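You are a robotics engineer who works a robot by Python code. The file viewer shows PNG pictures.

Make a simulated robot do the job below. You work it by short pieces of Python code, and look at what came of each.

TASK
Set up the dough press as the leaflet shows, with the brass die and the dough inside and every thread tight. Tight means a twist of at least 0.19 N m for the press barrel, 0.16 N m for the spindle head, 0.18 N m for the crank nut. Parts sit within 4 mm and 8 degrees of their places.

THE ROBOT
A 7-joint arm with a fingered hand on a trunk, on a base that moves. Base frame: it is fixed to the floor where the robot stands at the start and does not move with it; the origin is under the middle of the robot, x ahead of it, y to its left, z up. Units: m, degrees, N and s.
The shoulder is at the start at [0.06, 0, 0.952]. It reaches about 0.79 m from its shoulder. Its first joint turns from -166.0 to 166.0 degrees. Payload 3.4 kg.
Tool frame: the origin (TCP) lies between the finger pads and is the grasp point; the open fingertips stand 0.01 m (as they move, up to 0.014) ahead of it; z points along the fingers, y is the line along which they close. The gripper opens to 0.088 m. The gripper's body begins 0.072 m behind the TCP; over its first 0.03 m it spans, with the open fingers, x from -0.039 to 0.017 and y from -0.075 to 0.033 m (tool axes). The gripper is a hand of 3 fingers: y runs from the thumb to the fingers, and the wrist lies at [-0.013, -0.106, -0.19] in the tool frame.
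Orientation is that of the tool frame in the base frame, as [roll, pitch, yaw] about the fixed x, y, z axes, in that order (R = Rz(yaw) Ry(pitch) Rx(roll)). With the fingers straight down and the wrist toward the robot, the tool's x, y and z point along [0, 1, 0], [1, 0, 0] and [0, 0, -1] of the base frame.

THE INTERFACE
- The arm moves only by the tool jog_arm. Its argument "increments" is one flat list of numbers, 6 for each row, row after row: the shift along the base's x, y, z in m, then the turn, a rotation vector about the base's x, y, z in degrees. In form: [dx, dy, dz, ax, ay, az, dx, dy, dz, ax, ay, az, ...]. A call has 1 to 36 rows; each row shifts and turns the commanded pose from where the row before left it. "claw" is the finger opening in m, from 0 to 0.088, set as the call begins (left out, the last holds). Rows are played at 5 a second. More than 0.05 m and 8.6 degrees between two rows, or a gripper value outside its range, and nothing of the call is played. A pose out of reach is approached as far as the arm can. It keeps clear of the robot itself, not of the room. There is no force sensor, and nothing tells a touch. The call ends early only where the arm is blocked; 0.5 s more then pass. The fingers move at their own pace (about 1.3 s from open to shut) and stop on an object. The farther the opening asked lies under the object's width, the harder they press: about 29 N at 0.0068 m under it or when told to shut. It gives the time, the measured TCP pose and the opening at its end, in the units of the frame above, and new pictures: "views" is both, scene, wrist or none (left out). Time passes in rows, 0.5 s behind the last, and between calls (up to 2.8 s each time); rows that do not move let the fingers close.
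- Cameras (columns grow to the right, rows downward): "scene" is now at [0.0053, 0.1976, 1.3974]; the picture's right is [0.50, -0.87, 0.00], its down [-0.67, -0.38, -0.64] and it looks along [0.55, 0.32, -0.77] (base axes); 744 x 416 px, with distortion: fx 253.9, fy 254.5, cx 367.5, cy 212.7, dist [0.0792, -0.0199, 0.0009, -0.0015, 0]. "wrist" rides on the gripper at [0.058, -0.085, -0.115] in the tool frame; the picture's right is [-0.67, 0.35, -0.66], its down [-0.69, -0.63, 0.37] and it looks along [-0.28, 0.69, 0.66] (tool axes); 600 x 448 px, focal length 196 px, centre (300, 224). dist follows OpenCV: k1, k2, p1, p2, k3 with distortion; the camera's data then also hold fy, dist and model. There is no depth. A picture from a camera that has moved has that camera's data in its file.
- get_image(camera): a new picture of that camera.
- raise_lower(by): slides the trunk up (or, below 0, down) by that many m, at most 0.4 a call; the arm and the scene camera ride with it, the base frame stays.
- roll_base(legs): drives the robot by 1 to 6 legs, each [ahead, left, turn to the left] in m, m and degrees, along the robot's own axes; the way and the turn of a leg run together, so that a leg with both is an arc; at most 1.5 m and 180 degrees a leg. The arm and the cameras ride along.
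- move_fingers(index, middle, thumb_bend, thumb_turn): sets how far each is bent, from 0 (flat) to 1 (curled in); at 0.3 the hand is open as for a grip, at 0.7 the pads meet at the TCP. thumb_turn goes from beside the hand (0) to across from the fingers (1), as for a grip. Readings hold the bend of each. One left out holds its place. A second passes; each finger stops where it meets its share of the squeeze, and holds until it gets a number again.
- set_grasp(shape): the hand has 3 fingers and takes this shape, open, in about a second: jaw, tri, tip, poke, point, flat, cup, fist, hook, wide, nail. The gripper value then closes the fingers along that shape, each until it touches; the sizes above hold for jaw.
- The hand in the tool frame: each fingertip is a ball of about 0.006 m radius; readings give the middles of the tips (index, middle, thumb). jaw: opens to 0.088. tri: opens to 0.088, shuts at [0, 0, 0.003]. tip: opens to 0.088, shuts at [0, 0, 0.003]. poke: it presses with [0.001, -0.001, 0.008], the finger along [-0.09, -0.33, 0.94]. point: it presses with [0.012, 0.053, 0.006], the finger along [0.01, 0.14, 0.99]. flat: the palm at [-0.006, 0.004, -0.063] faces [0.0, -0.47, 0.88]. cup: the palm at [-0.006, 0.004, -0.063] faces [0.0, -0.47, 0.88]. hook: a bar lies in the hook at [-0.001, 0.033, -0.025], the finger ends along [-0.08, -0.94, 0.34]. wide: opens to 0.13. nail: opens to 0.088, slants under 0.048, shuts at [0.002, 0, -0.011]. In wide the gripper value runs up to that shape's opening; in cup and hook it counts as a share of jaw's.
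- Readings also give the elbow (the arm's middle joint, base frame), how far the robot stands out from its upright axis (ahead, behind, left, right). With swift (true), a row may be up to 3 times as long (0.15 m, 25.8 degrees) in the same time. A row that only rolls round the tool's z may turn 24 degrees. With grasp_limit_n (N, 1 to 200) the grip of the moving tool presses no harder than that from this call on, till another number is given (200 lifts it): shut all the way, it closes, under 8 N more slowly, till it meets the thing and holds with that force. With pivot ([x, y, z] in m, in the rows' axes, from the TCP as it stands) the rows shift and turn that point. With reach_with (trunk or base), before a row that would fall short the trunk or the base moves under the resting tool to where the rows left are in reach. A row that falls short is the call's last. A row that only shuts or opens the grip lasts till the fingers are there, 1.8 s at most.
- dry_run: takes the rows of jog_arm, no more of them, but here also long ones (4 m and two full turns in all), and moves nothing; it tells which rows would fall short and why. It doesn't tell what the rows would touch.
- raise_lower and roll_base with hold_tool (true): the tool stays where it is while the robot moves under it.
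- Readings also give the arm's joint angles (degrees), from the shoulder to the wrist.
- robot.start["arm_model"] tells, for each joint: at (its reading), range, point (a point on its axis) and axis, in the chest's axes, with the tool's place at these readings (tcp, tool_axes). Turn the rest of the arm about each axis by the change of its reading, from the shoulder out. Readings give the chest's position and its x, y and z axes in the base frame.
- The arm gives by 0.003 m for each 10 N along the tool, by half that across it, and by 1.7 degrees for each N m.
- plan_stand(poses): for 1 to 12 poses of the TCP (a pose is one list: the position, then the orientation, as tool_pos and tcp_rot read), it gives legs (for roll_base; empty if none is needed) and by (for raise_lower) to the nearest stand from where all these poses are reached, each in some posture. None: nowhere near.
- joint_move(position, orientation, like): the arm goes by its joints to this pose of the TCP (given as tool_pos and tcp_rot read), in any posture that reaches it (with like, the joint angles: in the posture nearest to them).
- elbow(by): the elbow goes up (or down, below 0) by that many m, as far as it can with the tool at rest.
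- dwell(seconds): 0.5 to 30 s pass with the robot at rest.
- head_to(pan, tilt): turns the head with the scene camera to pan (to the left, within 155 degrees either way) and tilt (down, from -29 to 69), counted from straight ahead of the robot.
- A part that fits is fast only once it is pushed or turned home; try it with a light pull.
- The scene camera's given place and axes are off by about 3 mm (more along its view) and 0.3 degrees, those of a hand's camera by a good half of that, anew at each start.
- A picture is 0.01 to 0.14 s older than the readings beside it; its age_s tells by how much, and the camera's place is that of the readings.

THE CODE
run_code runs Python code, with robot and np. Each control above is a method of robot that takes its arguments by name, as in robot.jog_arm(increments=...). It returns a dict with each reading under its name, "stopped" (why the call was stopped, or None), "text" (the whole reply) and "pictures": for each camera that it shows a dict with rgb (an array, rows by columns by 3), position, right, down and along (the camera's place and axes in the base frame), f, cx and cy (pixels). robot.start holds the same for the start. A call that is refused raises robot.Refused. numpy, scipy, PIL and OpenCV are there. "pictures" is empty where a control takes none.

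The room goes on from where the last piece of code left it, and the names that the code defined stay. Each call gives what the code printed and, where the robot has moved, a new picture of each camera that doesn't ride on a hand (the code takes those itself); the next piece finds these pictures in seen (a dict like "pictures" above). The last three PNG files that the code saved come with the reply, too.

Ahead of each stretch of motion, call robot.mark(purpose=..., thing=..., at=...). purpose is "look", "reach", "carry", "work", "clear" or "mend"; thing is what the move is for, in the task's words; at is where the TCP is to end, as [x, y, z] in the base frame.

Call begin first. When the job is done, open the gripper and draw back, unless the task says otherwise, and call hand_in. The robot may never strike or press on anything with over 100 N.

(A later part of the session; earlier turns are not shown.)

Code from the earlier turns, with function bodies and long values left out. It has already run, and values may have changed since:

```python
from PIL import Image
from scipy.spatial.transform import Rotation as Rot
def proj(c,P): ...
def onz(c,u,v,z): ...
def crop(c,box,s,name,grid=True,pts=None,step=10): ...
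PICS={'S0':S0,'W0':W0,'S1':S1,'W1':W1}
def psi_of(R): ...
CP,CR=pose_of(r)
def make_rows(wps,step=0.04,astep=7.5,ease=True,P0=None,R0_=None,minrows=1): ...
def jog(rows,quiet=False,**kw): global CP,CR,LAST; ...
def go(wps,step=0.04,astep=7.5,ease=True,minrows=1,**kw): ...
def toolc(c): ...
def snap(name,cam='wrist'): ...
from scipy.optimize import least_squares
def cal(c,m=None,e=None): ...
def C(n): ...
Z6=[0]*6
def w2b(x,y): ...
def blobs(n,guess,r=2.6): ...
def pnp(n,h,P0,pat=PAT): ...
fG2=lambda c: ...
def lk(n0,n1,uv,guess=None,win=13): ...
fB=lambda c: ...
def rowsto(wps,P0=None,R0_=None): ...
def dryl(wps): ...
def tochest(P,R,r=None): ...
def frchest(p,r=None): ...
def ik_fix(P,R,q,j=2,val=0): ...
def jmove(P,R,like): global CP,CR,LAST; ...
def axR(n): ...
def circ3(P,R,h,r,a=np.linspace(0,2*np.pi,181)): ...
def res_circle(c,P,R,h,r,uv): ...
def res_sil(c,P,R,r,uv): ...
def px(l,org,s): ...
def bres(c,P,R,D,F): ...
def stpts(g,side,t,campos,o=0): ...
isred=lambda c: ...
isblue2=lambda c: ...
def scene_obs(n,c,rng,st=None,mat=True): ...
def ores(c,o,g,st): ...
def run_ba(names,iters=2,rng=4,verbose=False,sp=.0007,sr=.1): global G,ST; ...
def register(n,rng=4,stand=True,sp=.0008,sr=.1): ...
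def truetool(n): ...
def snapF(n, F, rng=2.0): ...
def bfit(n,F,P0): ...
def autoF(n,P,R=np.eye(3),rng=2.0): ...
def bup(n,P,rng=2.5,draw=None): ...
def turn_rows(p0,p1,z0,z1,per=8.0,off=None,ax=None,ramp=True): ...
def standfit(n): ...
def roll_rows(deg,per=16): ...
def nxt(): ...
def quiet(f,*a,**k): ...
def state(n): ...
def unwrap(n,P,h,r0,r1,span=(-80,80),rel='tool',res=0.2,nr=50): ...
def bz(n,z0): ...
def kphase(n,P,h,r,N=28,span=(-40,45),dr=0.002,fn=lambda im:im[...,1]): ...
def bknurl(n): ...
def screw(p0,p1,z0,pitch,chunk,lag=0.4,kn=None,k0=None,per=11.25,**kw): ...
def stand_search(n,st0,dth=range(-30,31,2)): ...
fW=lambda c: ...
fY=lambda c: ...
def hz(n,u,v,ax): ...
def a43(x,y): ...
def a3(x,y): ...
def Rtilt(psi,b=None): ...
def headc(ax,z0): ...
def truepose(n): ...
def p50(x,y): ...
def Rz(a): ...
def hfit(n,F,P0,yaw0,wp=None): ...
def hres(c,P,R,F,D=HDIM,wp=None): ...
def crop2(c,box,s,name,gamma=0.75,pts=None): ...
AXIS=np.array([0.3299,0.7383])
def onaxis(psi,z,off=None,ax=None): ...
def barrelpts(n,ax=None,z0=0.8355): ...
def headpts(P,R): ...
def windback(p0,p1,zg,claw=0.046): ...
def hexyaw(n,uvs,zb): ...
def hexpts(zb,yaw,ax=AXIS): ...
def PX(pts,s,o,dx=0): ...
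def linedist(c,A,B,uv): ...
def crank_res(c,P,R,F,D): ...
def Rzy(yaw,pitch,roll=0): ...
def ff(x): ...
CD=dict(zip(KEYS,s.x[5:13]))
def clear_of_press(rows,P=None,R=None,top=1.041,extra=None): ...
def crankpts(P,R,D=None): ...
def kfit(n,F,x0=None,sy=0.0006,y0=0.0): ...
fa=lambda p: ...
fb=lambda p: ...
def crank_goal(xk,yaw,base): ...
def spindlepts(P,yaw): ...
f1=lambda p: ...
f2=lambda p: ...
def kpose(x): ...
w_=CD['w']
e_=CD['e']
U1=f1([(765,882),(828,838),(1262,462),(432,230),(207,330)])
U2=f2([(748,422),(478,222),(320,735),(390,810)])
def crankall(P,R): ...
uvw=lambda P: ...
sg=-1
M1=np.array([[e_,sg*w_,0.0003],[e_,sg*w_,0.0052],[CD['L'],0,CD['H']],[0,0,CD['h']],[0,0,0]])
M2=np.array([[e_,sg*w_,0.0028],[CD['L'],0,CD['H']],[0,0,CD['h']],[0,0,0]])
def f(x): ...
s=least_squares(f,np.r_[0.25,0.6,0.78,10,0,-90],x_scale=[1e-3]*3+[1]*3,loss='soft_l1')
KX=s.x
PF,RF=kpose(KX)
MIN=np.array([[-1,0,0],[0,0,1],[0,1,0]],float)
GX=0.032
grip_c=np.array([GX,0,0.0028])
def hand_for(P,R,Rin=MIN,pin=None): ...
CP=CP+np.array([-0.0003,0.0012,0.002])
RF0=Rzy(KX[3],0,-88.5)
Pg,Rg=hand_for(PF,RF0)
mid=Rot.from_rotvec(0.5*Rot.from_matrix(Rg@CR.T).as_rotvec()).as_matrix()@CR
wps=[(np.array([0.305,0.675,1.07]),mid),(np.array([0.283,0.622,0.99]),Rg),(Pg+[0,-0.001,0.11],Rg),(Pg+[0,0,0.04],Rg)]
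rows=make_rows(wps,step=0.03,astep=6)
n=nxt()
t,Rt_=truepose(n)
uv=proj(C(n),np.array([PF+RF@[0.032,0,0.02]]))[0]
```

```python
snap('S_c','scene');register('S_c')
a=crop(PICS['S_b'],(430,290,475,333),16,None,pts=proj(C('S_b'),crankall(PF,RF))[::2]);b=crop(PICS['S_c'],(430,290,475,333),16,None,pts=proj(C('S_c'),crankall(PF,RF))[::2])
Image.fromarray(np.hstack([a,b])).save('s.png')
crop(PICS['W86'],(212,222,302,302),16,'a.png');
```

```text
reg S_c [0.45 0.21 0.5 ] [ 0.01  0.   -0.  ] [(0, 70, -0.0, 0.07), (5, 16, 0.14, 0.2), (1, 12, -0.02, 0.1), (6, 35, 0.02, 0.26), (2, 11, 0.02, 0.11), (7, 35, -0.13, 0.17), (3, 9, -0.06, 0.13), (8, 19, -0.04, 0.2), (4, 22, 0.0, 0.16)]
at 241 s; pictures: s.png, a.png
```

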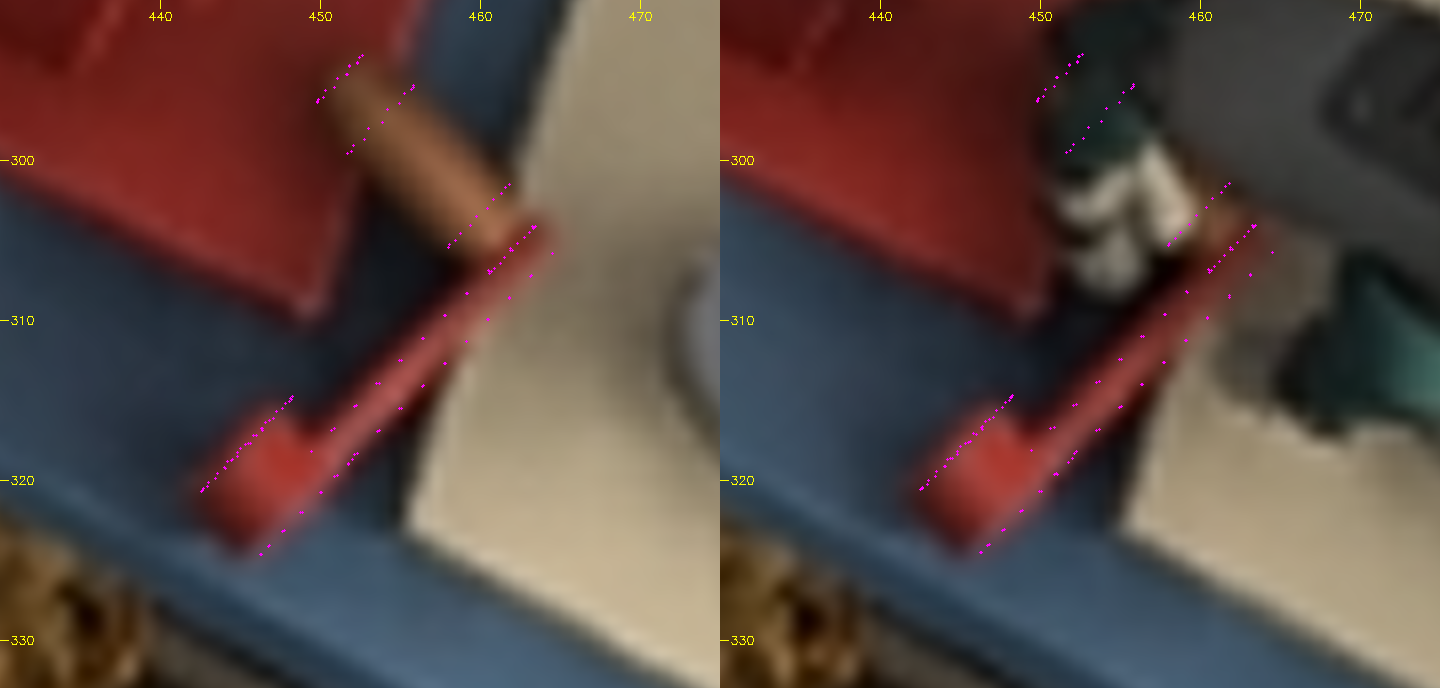

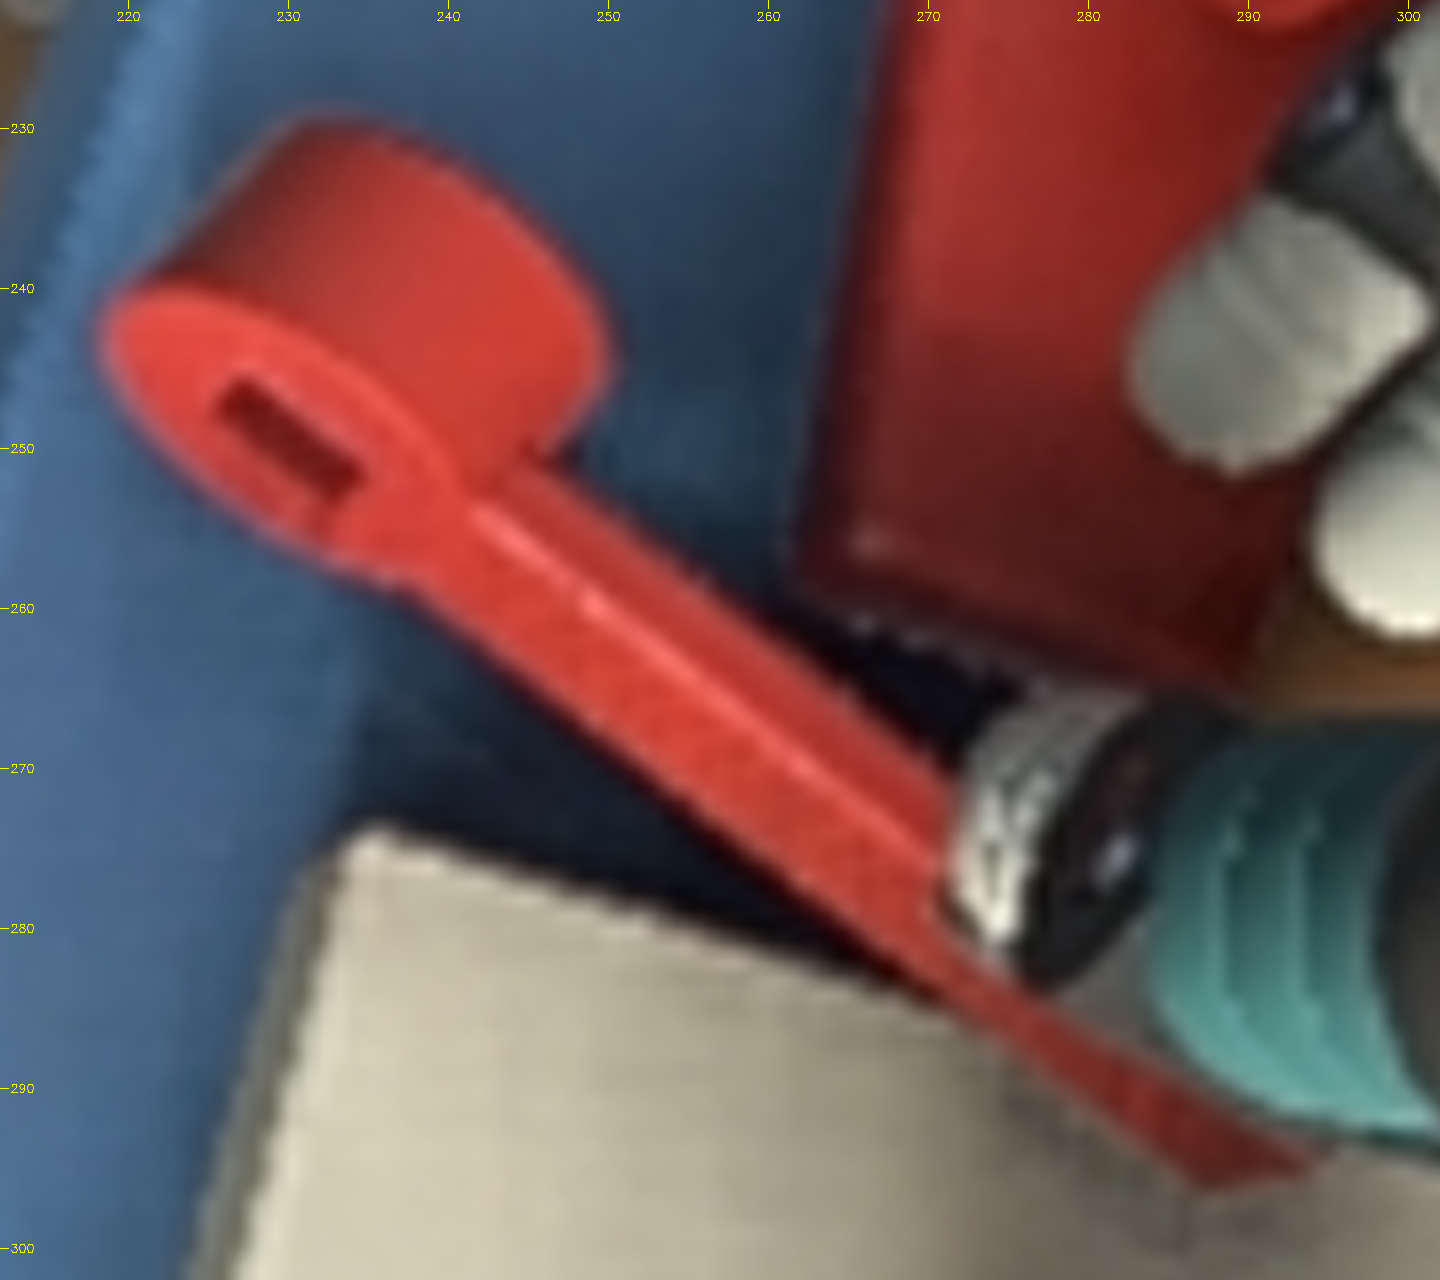

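```python
f3=lambda p:PX(p,16,(212,222))
M3=np.array([[e_,w_,0.0],[e_,-w_,0.0],[0,0,0]]);U3=f3([(1212,1192),(1322,1163),(290,440)])
B3=f3([(170,290),(115,315),(100,345),(125,405),(200,490),(300,558),(250,307),(350,368),(430,445)])
T3=f3([(340,120),(420,140),(510,200),(580,280),(610,350)])
def f(x,ret=False):
    P,R=kpose(x);d=x[6:].reshape(3,3)
    o=[((proj(C('W85'),P+d[0]+M1@R.T)-U1)/np.array([.6,.6,1.2,1.2,1.2])[:,None]).ravel(),((proj(C('S_b'),P+d[1]+M2@R.T)-U2)/0.7).ravel()]
    o.append(linedist(C('W85'),P+d[0]+R@[0.012,sg*w_,0.0003],P+d[0]+R@[0.07,sg*w_,0.0003],f1([(300,432),(520,655)]))/.4)
    o.append(linedist(C('W85'),P+d[0]+R@[0.012,sg*w_,0.0052],P+d[0]+R@[0.07,sg*w_,0.0052],f1([(362,372),(600,605)]))/.4)
    c=C('W86');Q=P+d[2]
    o.append(((proj(c,Q+M3@R.T)-U3)/0.5).ravel())
    o.append(res_circle(c,Q,R,0,CD['r'],B3)/0.4);o.append(res_circle(c,Q,R,CD['h'],CD['r'],T3)/0.4)
    o.append(linedist(c,Q+R@[0.012,-w_+.0003,0.0003],Q+R@[0.07,-w_+.0003,0.0003],f3([(490,522),(900,840)]))/.3)
    o.append(linedist(c,Q+R@[0.012,-w_,0.0053],Q+R@[0.07,-w_,0.0053],f3([(560,478),(930,765)]))/.4)
    o.append(linedist(c,Q+R@[0.012,w_,0.0],Q+R@[0.07,w_,0.0],f3([(440,612),(800,900),(1150,1150)]))/.4)
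    o.append(x[6:]/0.0007)
    return np.concatenate(o)
s=least_squares(f,np.r_[KX,np.zeros(9)],x_scale=[1e-3]*3+[1]*3+[1e-3]*9,loss='soft_l1');print(s.x[:6],(s.x[6:]*1e3).round(1),s.cost)
KX=s.x[:6];PF,RF=kpose(KX);PF=PF+s.x[12:15];print(RF,s.fun.round(1))
crop(PICS['W86'],(212,222,312,302),14,'a.png',pts=proj(C('W86'),crankall(PF,RF)))
for nm,p_ in dict(hub0=[0,0,0],grip=grip_c,end=[e_,0,0.003],htop=[CD['L'],0,CD['H']]).items(): print(nm,PF+RF@p_)
print('stand corner top by views',[onz(C('W86'),*f3([(868,542)])[0],z_) for z_ in (0.768,0.770)],[onz(C('W85'),*f1([(772,412)])[0],z_) for z_ in (0.768,0.770)])
```

```text
[  0.2438   0.6118   0.7743   2.1418  -6.0863 -86.0712] [ 1.5  0.3  0.2 -0.1  0.3 -0.  -0.8 -0.8 -0.1] 13.846622116417128
[[ 0.9937  0.1031 -0.0445]
 [ 0.0372  0.0724  0.9967]
 [ 0.106  -0.992   0.0681]] [-1.5 -0.8 -1.  -1.1  0.5  0.4 -0.   1.   1.6  1.3  0.5  0.3 -0.9 -0.7  0.4 -0.1  1.1  0.7  0.4  1.4 -0.5 -0.9 -0.9  0.2 -0.4 -0.2  0.1  0.7  0.2 -0.7  0.4
 -0.   0.   0.2  0.4 -0.3 -0.6  0.2  0.7  0.1 -0.5 -0.4 -0.9  0.1  1.   1.2 -1.1  1.2 -0.3  2.2  0.5  0.2 -0.2  0.4 -0.1 -1.1 -1.2 -0.2]
hub0 [0.243  0.611  0.7742]
grip [0.2746 0.615  0.7778]
end [0.3133 0.6166 0.7819]
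htop [0.3064 0.6585 0.7842]
stand corner top by views [array([0.2754, 0.6364, 0.768 ]), array([0.2747, 0.635 , 0.77  ])] [array([0.2757, 0.635 , 0.768 ]), array([0.2757, 0.635 , 0.77  ])]
at 241 s; pictures: a.png
```

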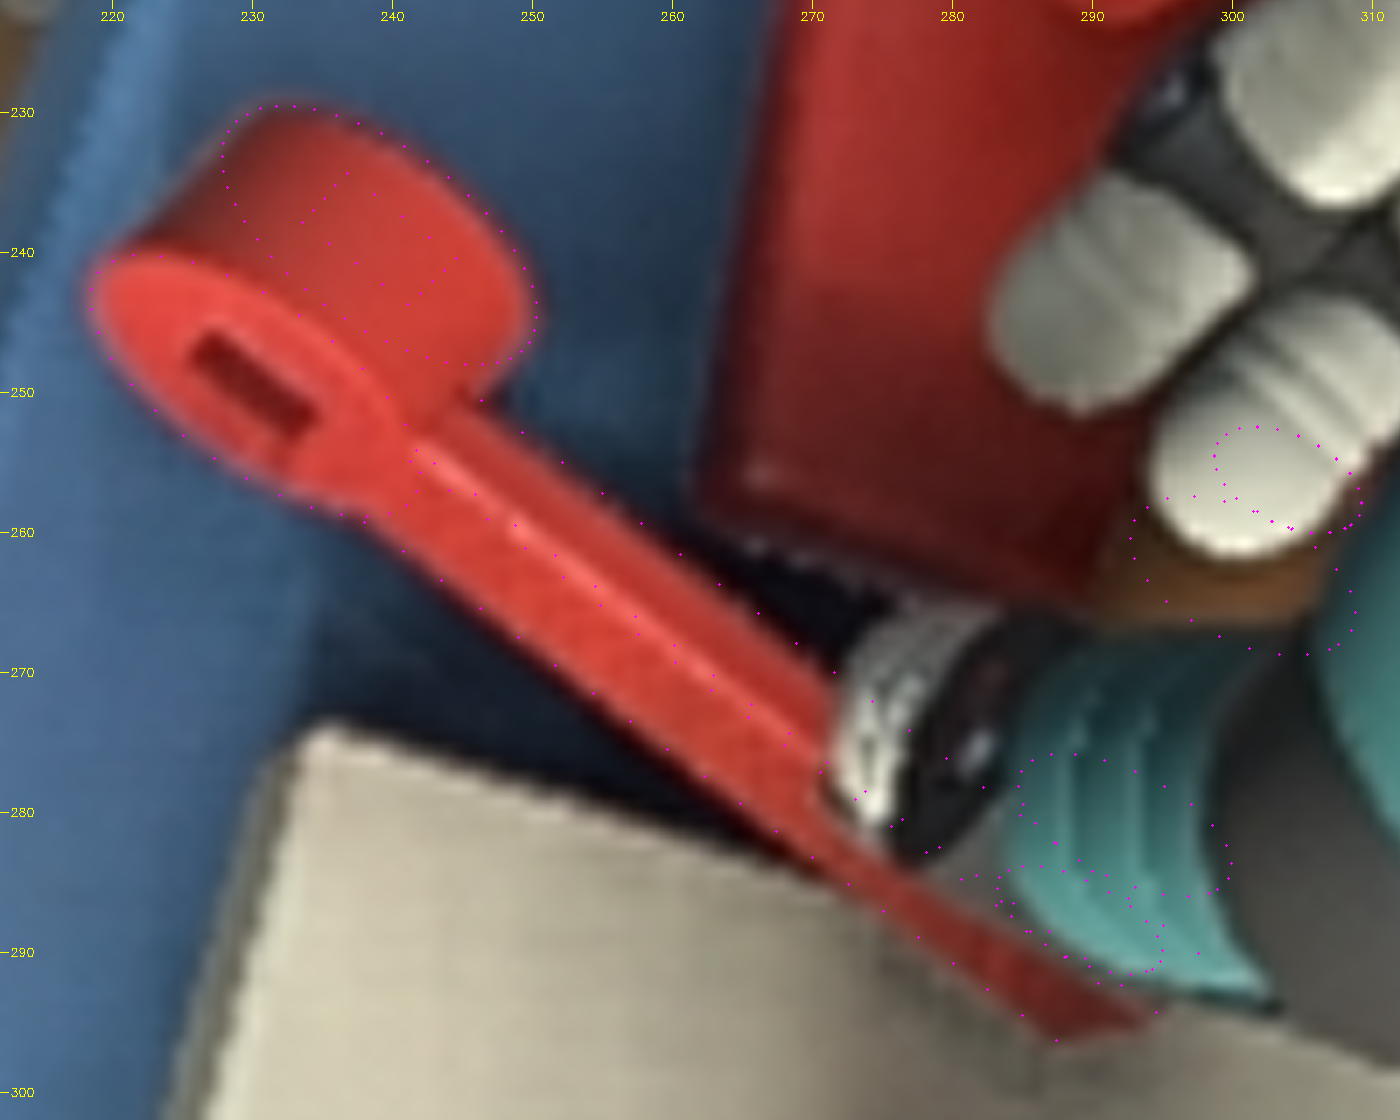

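```python
CP=CP+np.array([-0.0001,-0.0016,-0.0022])
PF0=np.array([0.2433,0.6113,0.7741]);RF0=Rzy(2.6,-4.8,-88.8)
Pg,Rg=hand_for(PF0,RF0);Pg=Pg+[0,0.0004,-0.0004];print(Pg)
robot.mark(purpose="mend",thing="crank",at=[float(x) for x in Pg])
go([(Pg+[0,0,0.018],Rg),(Pg,Rg)],step=0.011,astep=3)
n=nxt();snap(n);register(n);t,Rt_=truepose(n);print(t-CP,'grip pt in tool',Rt_.T@(PF0+RF0@grip_c-t))
crop(PICS[n],(225,205,355,315),10,'w.png',pts=proj(C(n),crankall(PF0,RF0)));
```

```text
[0.2748 0.6159 0.7794]
t 243.0 pos [0.2745 0.615  0.7808] psi 92.8 rot [178.6, 4.8, -177.3] w 0.017 stop None 
   err mm [-0.3 -0.9  1.4] rot err [0.2  0.01 0.12] q [50.4, 57.8, 44.4, 134.1, -25.8, -5.4, -69.0] 
   tips [[0.0049, 0.0114, 0.0031], [-0.0099, 0.0139, 0.0033], [-0.0001, -0.0149, 0.0018]] bend [0.64, 0.63, 0.61, 1.0]
W87 rest pose [0.2746 0.615  0.7812] psi 92.81 err mm [-0.2 -0.9  1.8] rot err [ 0.05 -0.13  0.11]
reg W87 [-0.02  0.51  2.44] [-0.09 -0.04 -0.08] [(0, 18, 0.04, 0.21), (6, 29, 0.0, 0.28), (2, 29, 0.11, 0.11), (7, 11, -0.22, 0.15), (8, 13, 0.25, 0.39)]
[0.0011 0.0004 0.    ] grip pt in tool [ 0.0011 -0.0007  0.0025]
at 243 s; pictures: scene, w.png
```

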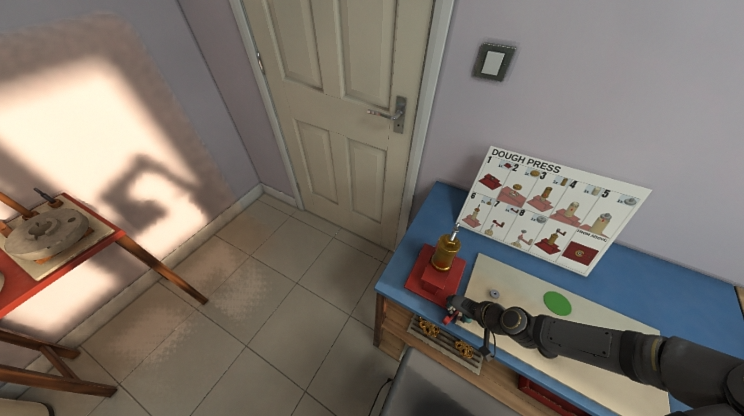

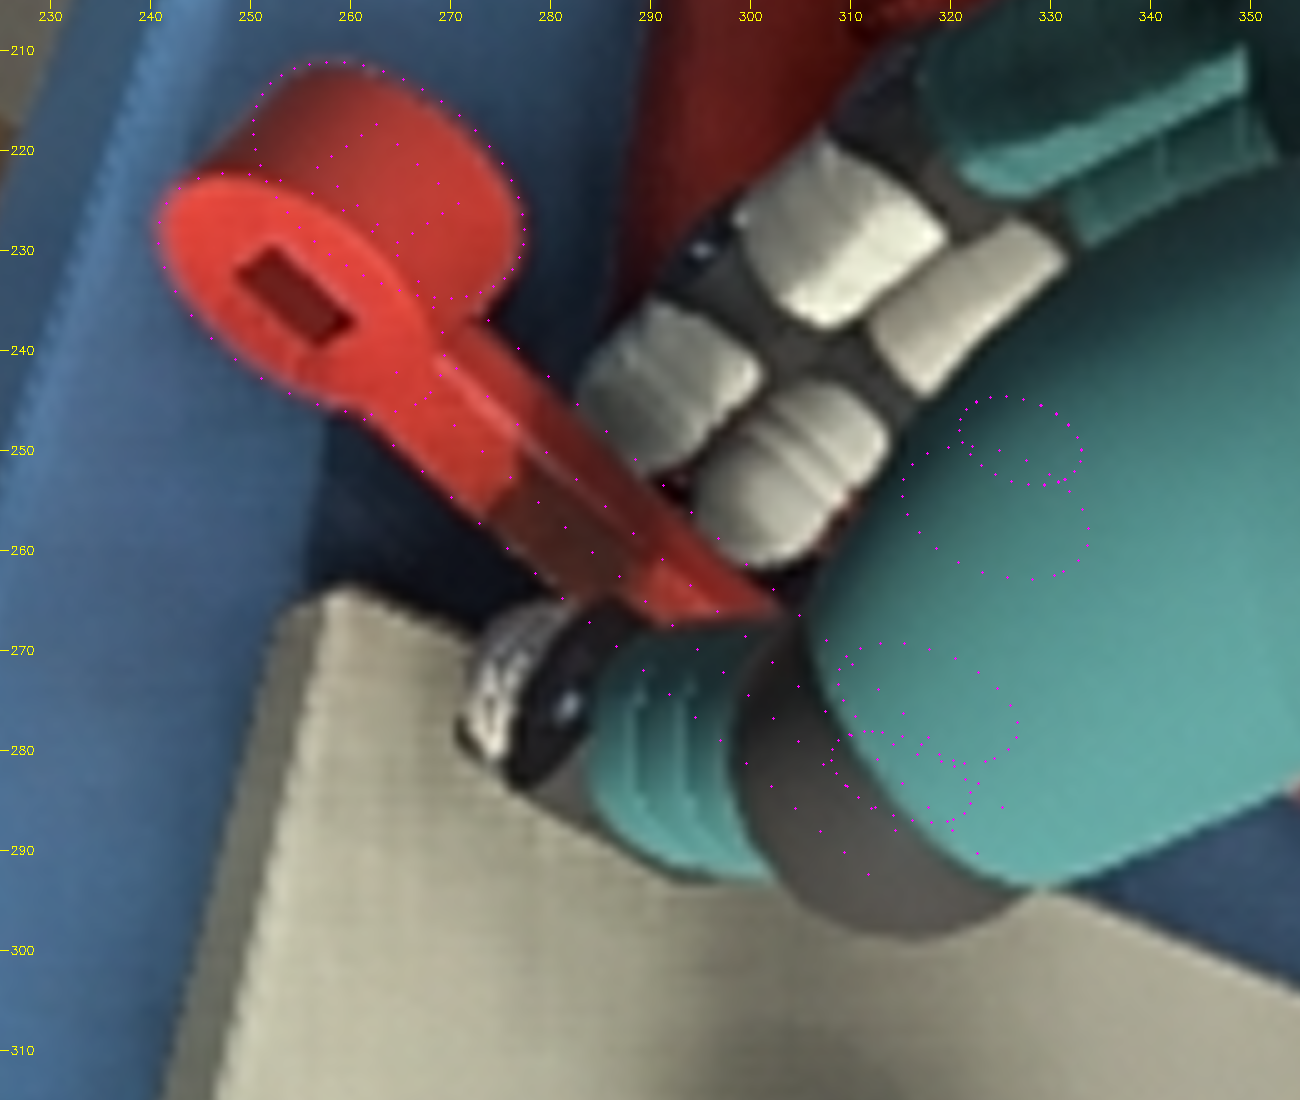

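```python
robot.mark(purpose="mend",thing="crank",at=[float(x) for x in CP])
jog(np.array([[0,0,-0.0008,0,0,0],Z6,Z6,Z6]) if np.shape(Z6)==(6,) else np.vstack([[0,0,-0.0008,0,0,0],np.zeros((3,6))]),claw=0.0,grasp_limit_n=200)
n=nxt();snap(n);register(n);t,Rt_=truepose(n);print(t-CP)
crop(PICS[n],(225,205,355,315),10,'w.png',pts=proj(C(n),crankall(PF0,RF0)));
```

```text
t 244.9 pos [0.2747 0.6153 0.781 ] psi 92.9 rot [178.7, 4.9, -177.2] w 0.0001 stop None 
   err mm [-0.1 -0.6  2.4] rot err [ 0.1  -0.1   0.21] q [50.3, 57.7, 44.4, 134.0, -25.7, -5.4, -69.0] 
   tips [[0.005, 0.0009, 0.0026], [-0.0091, 0.004, 0.0026], [0.0003, -0.0101, 0.0033]] bend [0.7, 0.71, 0.68, 1.0]
W88 rest pose [0.2748 0.6153 0.7815] psi 92.84 err mm [ 0.  -0.6  2.9] rot err [-0.   -0.16  0.13]
reg W88 [-0.09  0.56  2.48] [-0.12 -0.04 -0.07] [(0, 18, 0.05, 0.17), (6, 30, 0.01, 0.26), (2, 31, 0.13, 0.12), (7, 11, -0.24, 0.23), (8, 15, 0.29, 0.41)]
[0.0013 0.0006 0.001 ]
at 245 s; pictures: scene, w.png
```

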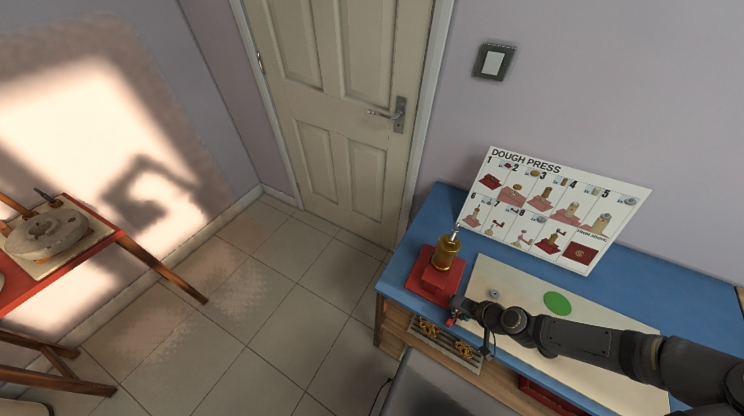

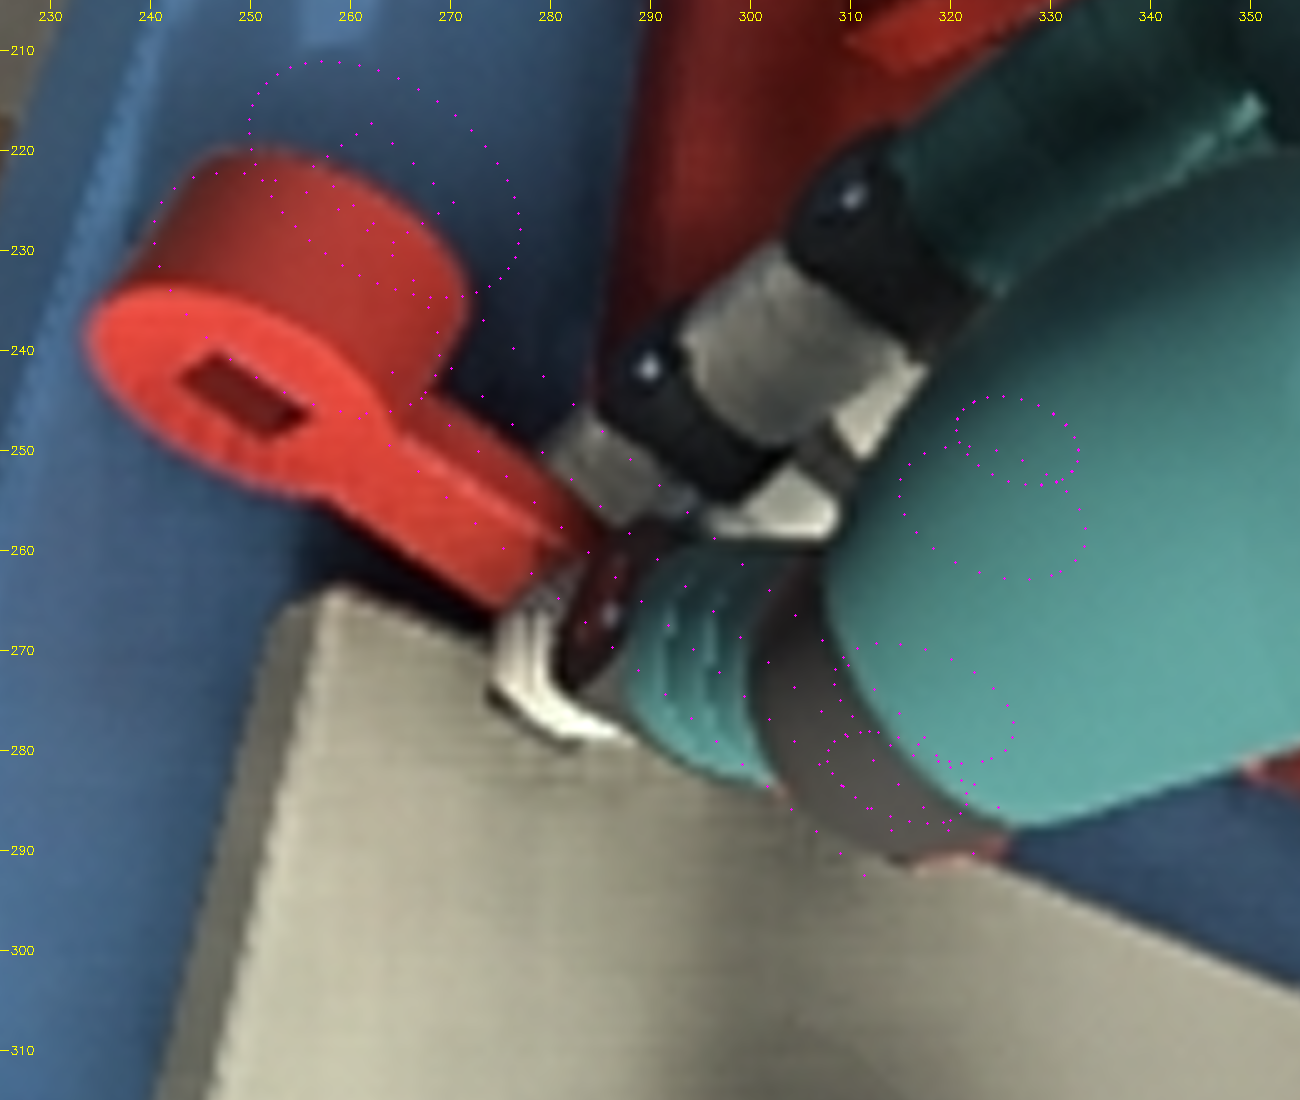

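```python
crop(PICS['W88'],(228,212,332,298),14,'a.png');
snap('S_d','scene');register('S_d');crop(PICS['S_d'],(430,285,480,333),18,'s.png');
```

```text
reg S_d [0.4  0.16 0.41] [0.   0.01 0.  ] [(0, 70, 0.0, 0.08), (5, 16, 0.1, 0.19), (1, 12, -0.01, 0.12), (6, 32, 0.0, 0.12), (2, 13, 0.03, 0.1), (7, 35, -0.11, 0.15), (3, 8, -0.08, 0.17), (8, 24, -0.03, 0.2), (4, 40, 0.02, 0.16)]
at 245 s; pictures: a.png, s.png
```

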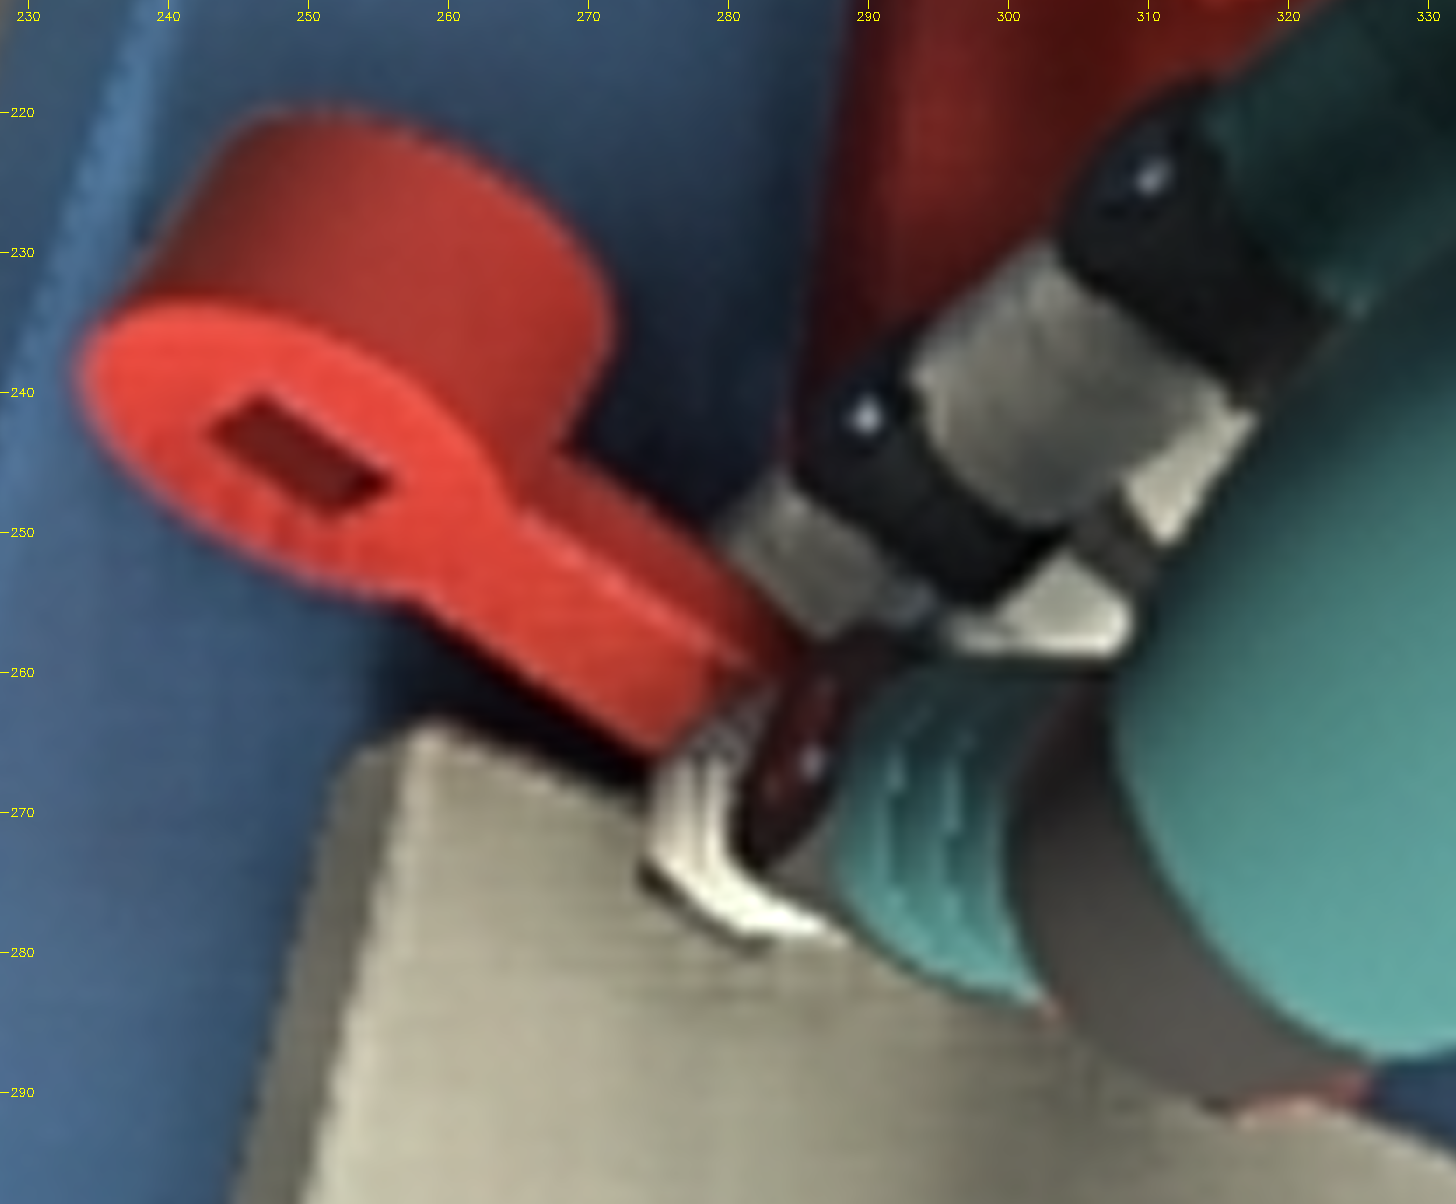

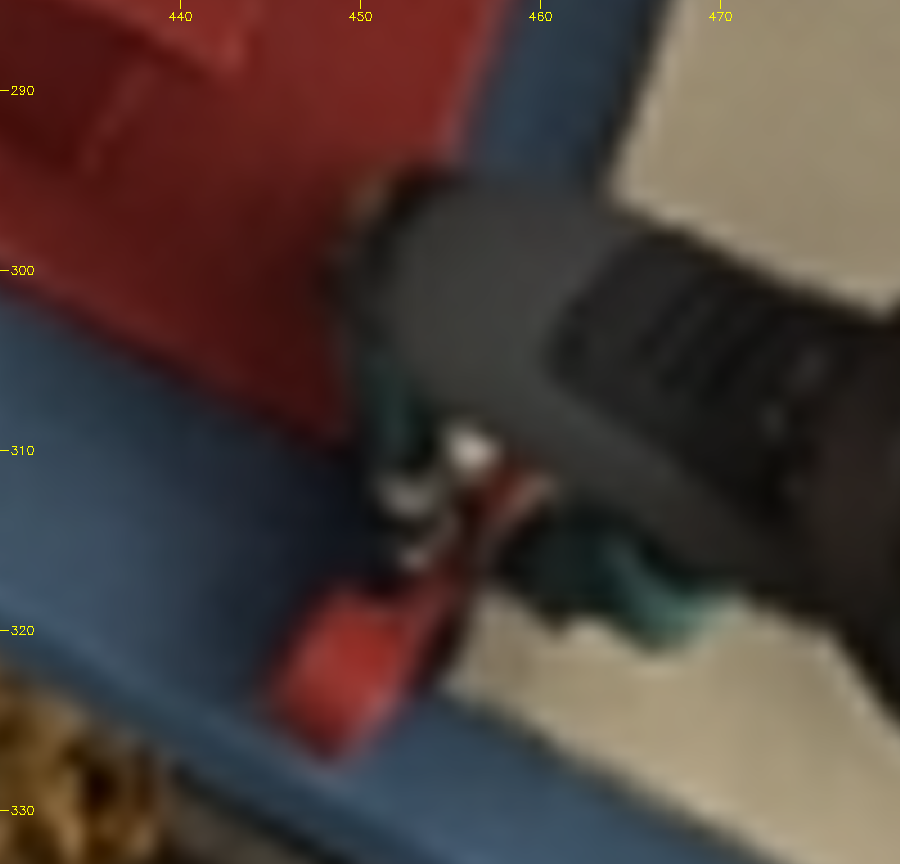

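```python
def kres2(c,P,R,F):
    o=[];w=CD['w']
    if 'bot' in F: o.append(res_circle(c,P,R,0,CD['r'],F['bot'])/0.35)
    if 'top' in F: o.append(res_circle(c,P,R,CD['h'],CD['r'],F['top'])/0.35)
    if 'hole' in F:
        s=0.0040;M=proj(c,P+np.array([[s,s,0],[s,-s,0],[-s,-s,0],[-s,s,0]])@R.T)
        for uv in F['hole']:
            e=M-uv;o.append(e[np.argmin((e**2).sum(1))]/0.4)
    for key,(y,h) in dict(e0=(-w+.0003,.0003),e1=(-w,.0053),e2=(w,0.)).items():
        if key in F: o.append(linedist(c,P+R@[0.012,y,h],P+R@[0.07,y,h],F[key])/.35)
    if 'pts' in F:
        for M,uv,sd in F['pts']: o.append((proj(c,np.array([P+R@M]))[0]-uv)/sd)
    return np.concatenate(o)
def kfit2(n,F,x0=None,extra=None,tipw=1.0):
    c=cal(PICS[n]);t,Rt_=toolc(PICS[n]);tips=PICS[n]['tips']
    def pose(x): return t+Rt_@x[:3],Rt_@Rot.from_rotvec(np.radians(x[3:])).as_matrix()@MIN
    def tipsc(x):
        Rin=Rot.from_rotvec(np.radians(x[3:])).as_matrix()@MIN;return (tips-x[:3])@Rin
    def f(x):
        P,R=pose(x);q=tipsc(x)
        o=[kres2(c,P,R,F),[tipw*((0.64*q[0,2]+0.36*q[1,2]+q[2,2])/2-0.0027)/0.0007]]
        if extra: o.append(extra(P,R))
        return np.concatenate(o)
    s=least_squares(f,np.r_[0.032,-0.009,0.003,0,0,-12] if x0 is None else x0,x_scale=[1e-3]*3+[1]*3,loss='soft_l1')
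    cov=np.linalg.inv(s.jac.T@s.jac)
    print(n,'hub base in tool',(s.x[:3]*1e3).round(1),'rotvec',s.x[3:].round(2),'sd',(np.sqrt(np.diag(cov))*[1e3,1e3,1e3,1,1,1]).round(2),'rms',s.fun.std().round(2),'\n tips in crank frame mm',(tipsc(s.x)*1e3).round(1).tolist())
    P,R=pose(s.x);return s.x,P,R
f4=lambda p:PX(p,14,(228,212))
F88=dict(bot=f4([(180,303),(110,325),(80,365),(95,430),(160,500),(250,562),(340,595),(280,315),(380,360),(470,440)]),top=f4([(320,107),(400,120),(490,165),(570,235),(610,310)]),
 hole=f4([(265,393),(397,478),(338,522),(205,437)]),e0=f4([(535,520),(740,655)]),e1=f4([(580,455),(715,545)]),e2=f4([(440,615),(650,755)]),pts=[(np.array([e_,w_,0]),f4([(1232,1125)])[0],0.6)])
xk,Pk,Rk=kfit2('W88',F88)
crop(PICS['W88'],(228,212,332,298),14,'a.png',pts=proj(cal(PICS['W88']),crankall(Pk,Rk)));print(Pk,Rk)
```

```text
W88 hub base in tool [ 31.6 -11.6   4.3] rotvec [ 0.17 -4.51 -7.31] sd [0.19 0.56 0.84 0.69 0.76 0.53] rms 0.75 
 tips in crank frame mm [[28.0, 0.4, 9.0], [42.4, 1.5, 10.3], [31.2, 1.4, -2.5]]
[0.2443 0.6023 0.7742] [[ 0.971   0.1632 -0.1748]
 [ 0.1721  0.0305  0.9846]
 [ 0.166  -0.9861  0.0016]]
at 245 s; pictures: a.png
```

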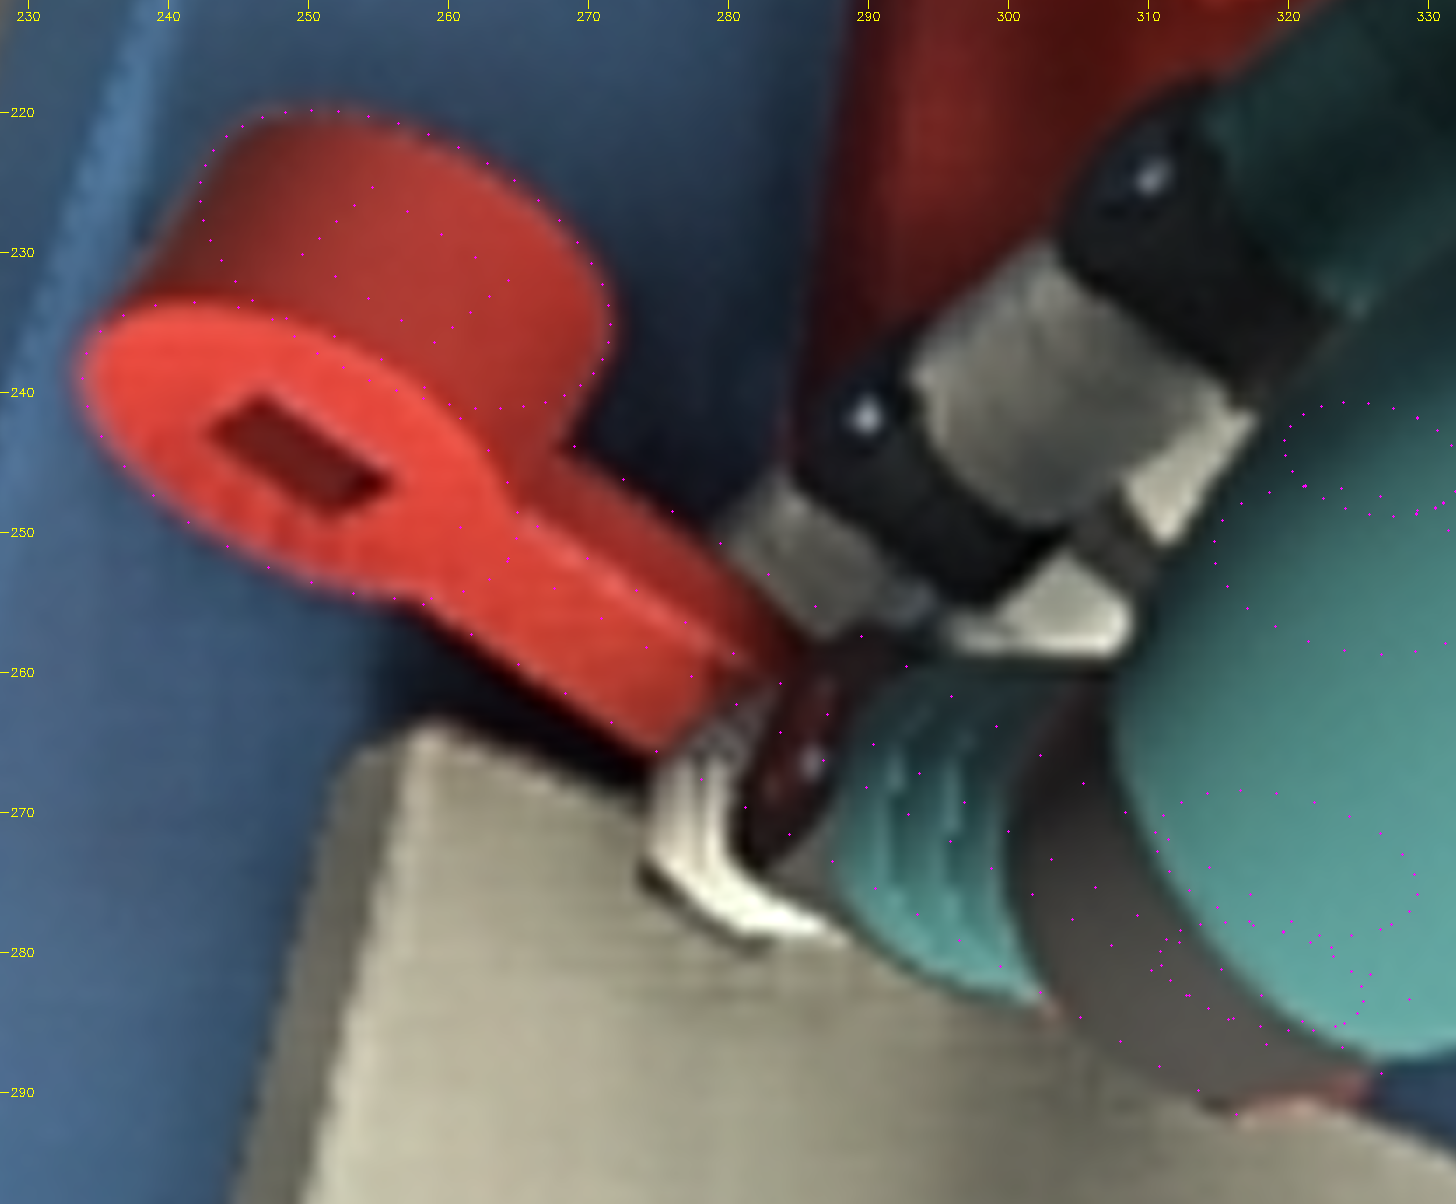

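```python
CP=CP+np.array([0.0005,0.0,0.0005])
robot.mark(purpose="mend",thing="crank",at=[0.2875,0.604,0.815])
go([(CP+[0.001,-0.001,0.016],CR),(CP+[0.012,-0.012,0.036],CR)],step=0.011)
n=nxt();snap(n)
def inpose(n,x):
    t,Rt_=toolc(PICS[n]);return t+Rt_@x[:3],Rt_@Rot.from_rotvec(np.radians(x[3:])).as_matrix()@MIN
crop(PICS[n],(228,212,332,298),14,'a.png',pts=proj(cal(PICS[n]),crankall(*inpose(n,xk))));
```

```text
t 246.4 pos [0.2854 0.6039 0.8157] psi 92.8 rot [178.7, 4.7, -177.3] w 0.0001 stop None 
   err mm [-1.9  0.   0.6] rot err [0.09 0.1  0.11] q [59.2, 53.1, 52.4, 135.9, -25.7, 2.0, -67.9] 
   tips [[0.005, 0.0009, 0.0026], [-0.0091, 0.004, 0.0026], [0.0003, -0.0101, 0.0033]] bend [0.7, 0.71, 0.68, 1.0]
W89 rest pose [0.2872 0.6049 0.8159] psi 92.74 err mm [-0.1  1.   0.8] rot err [-0.03 -0.05  0.04]
at 246 s; pictures: scene, a.png
```

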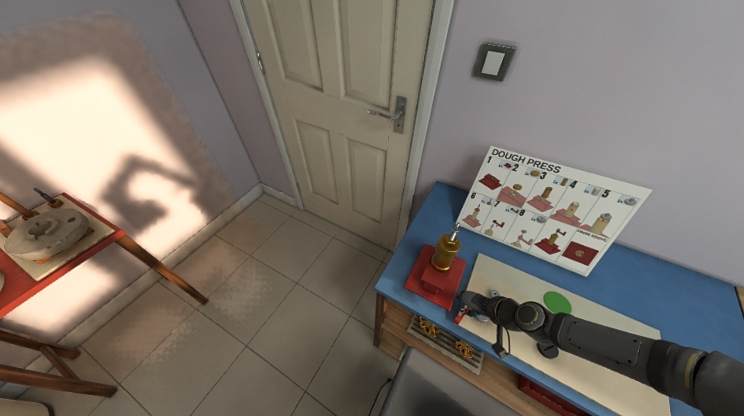

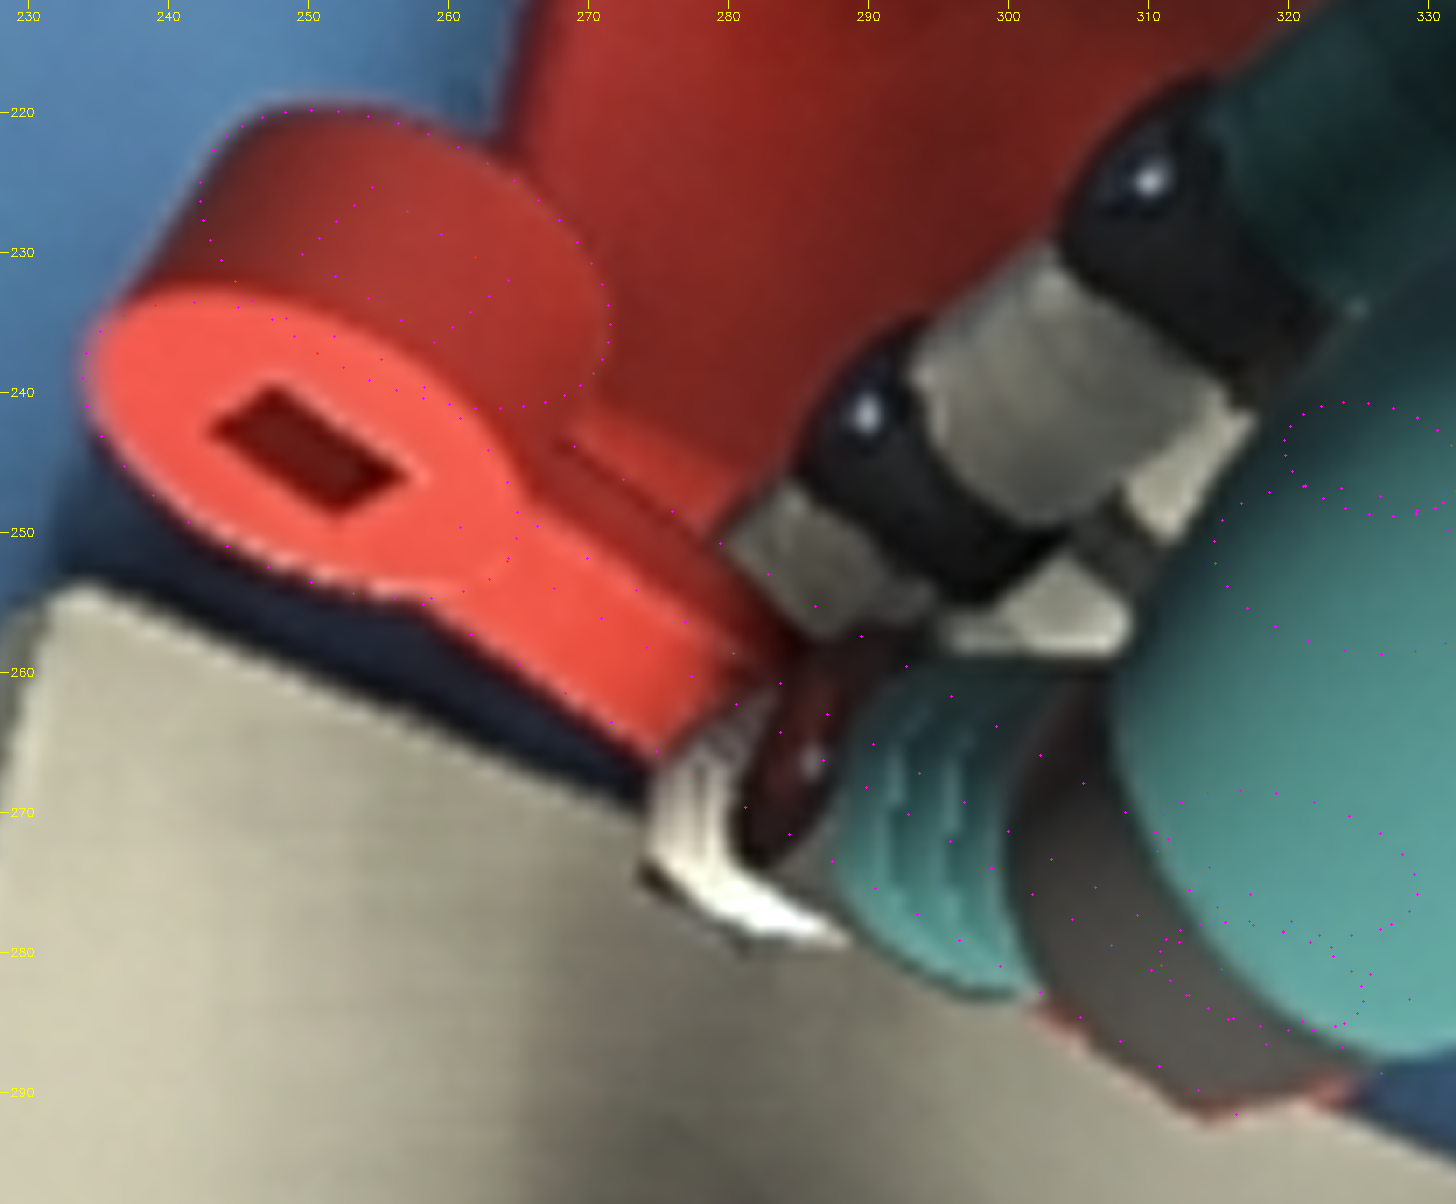

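```python
r=robot.dwell(seconds=1.5);LAST=r;print(r['time'],r['fingertips'])
n=nxt();snap(n)
a=crop(PICS['W89'],(228,212,332,298),8,None,pts=proj(cal(PICS['W89']),crankall(*inpose('W89',xk)))[::2]);b=crop(PICS[n],(228,212,332,298),8,None,pts=proj(cal(PICS[n]),crankall(*inpose(n,xk)))[::2])
Image.fromarray(np.hstack([a,b])).save('a.png')
A=PICS['W89']['rgb'].astype(float)[212:298,228:332];B=PICS[n]['rgb'].astype(float)[212:298,228:332]
Image.fromarray(np.clip(128+3*(B*A.mean()/B.mean()-A),0,255).astype(np.uint8)).resize((1040,860),Image.BICUBIC).save('b.png')
```

```text
247.9 [[0.0048, 0.0023, 0.0035], [-0.0106, 0.0029, 0.0026], [0.0008, -0.01, 0.0027]]
W90 rest pose [0.2873 0.6048 0.816 ] psi 92.74 err mm [0.  0.9 0.9] rot err [-0.01 -0.06  0.04]
at 248 s; pictures: scene, a.png, b.png
```

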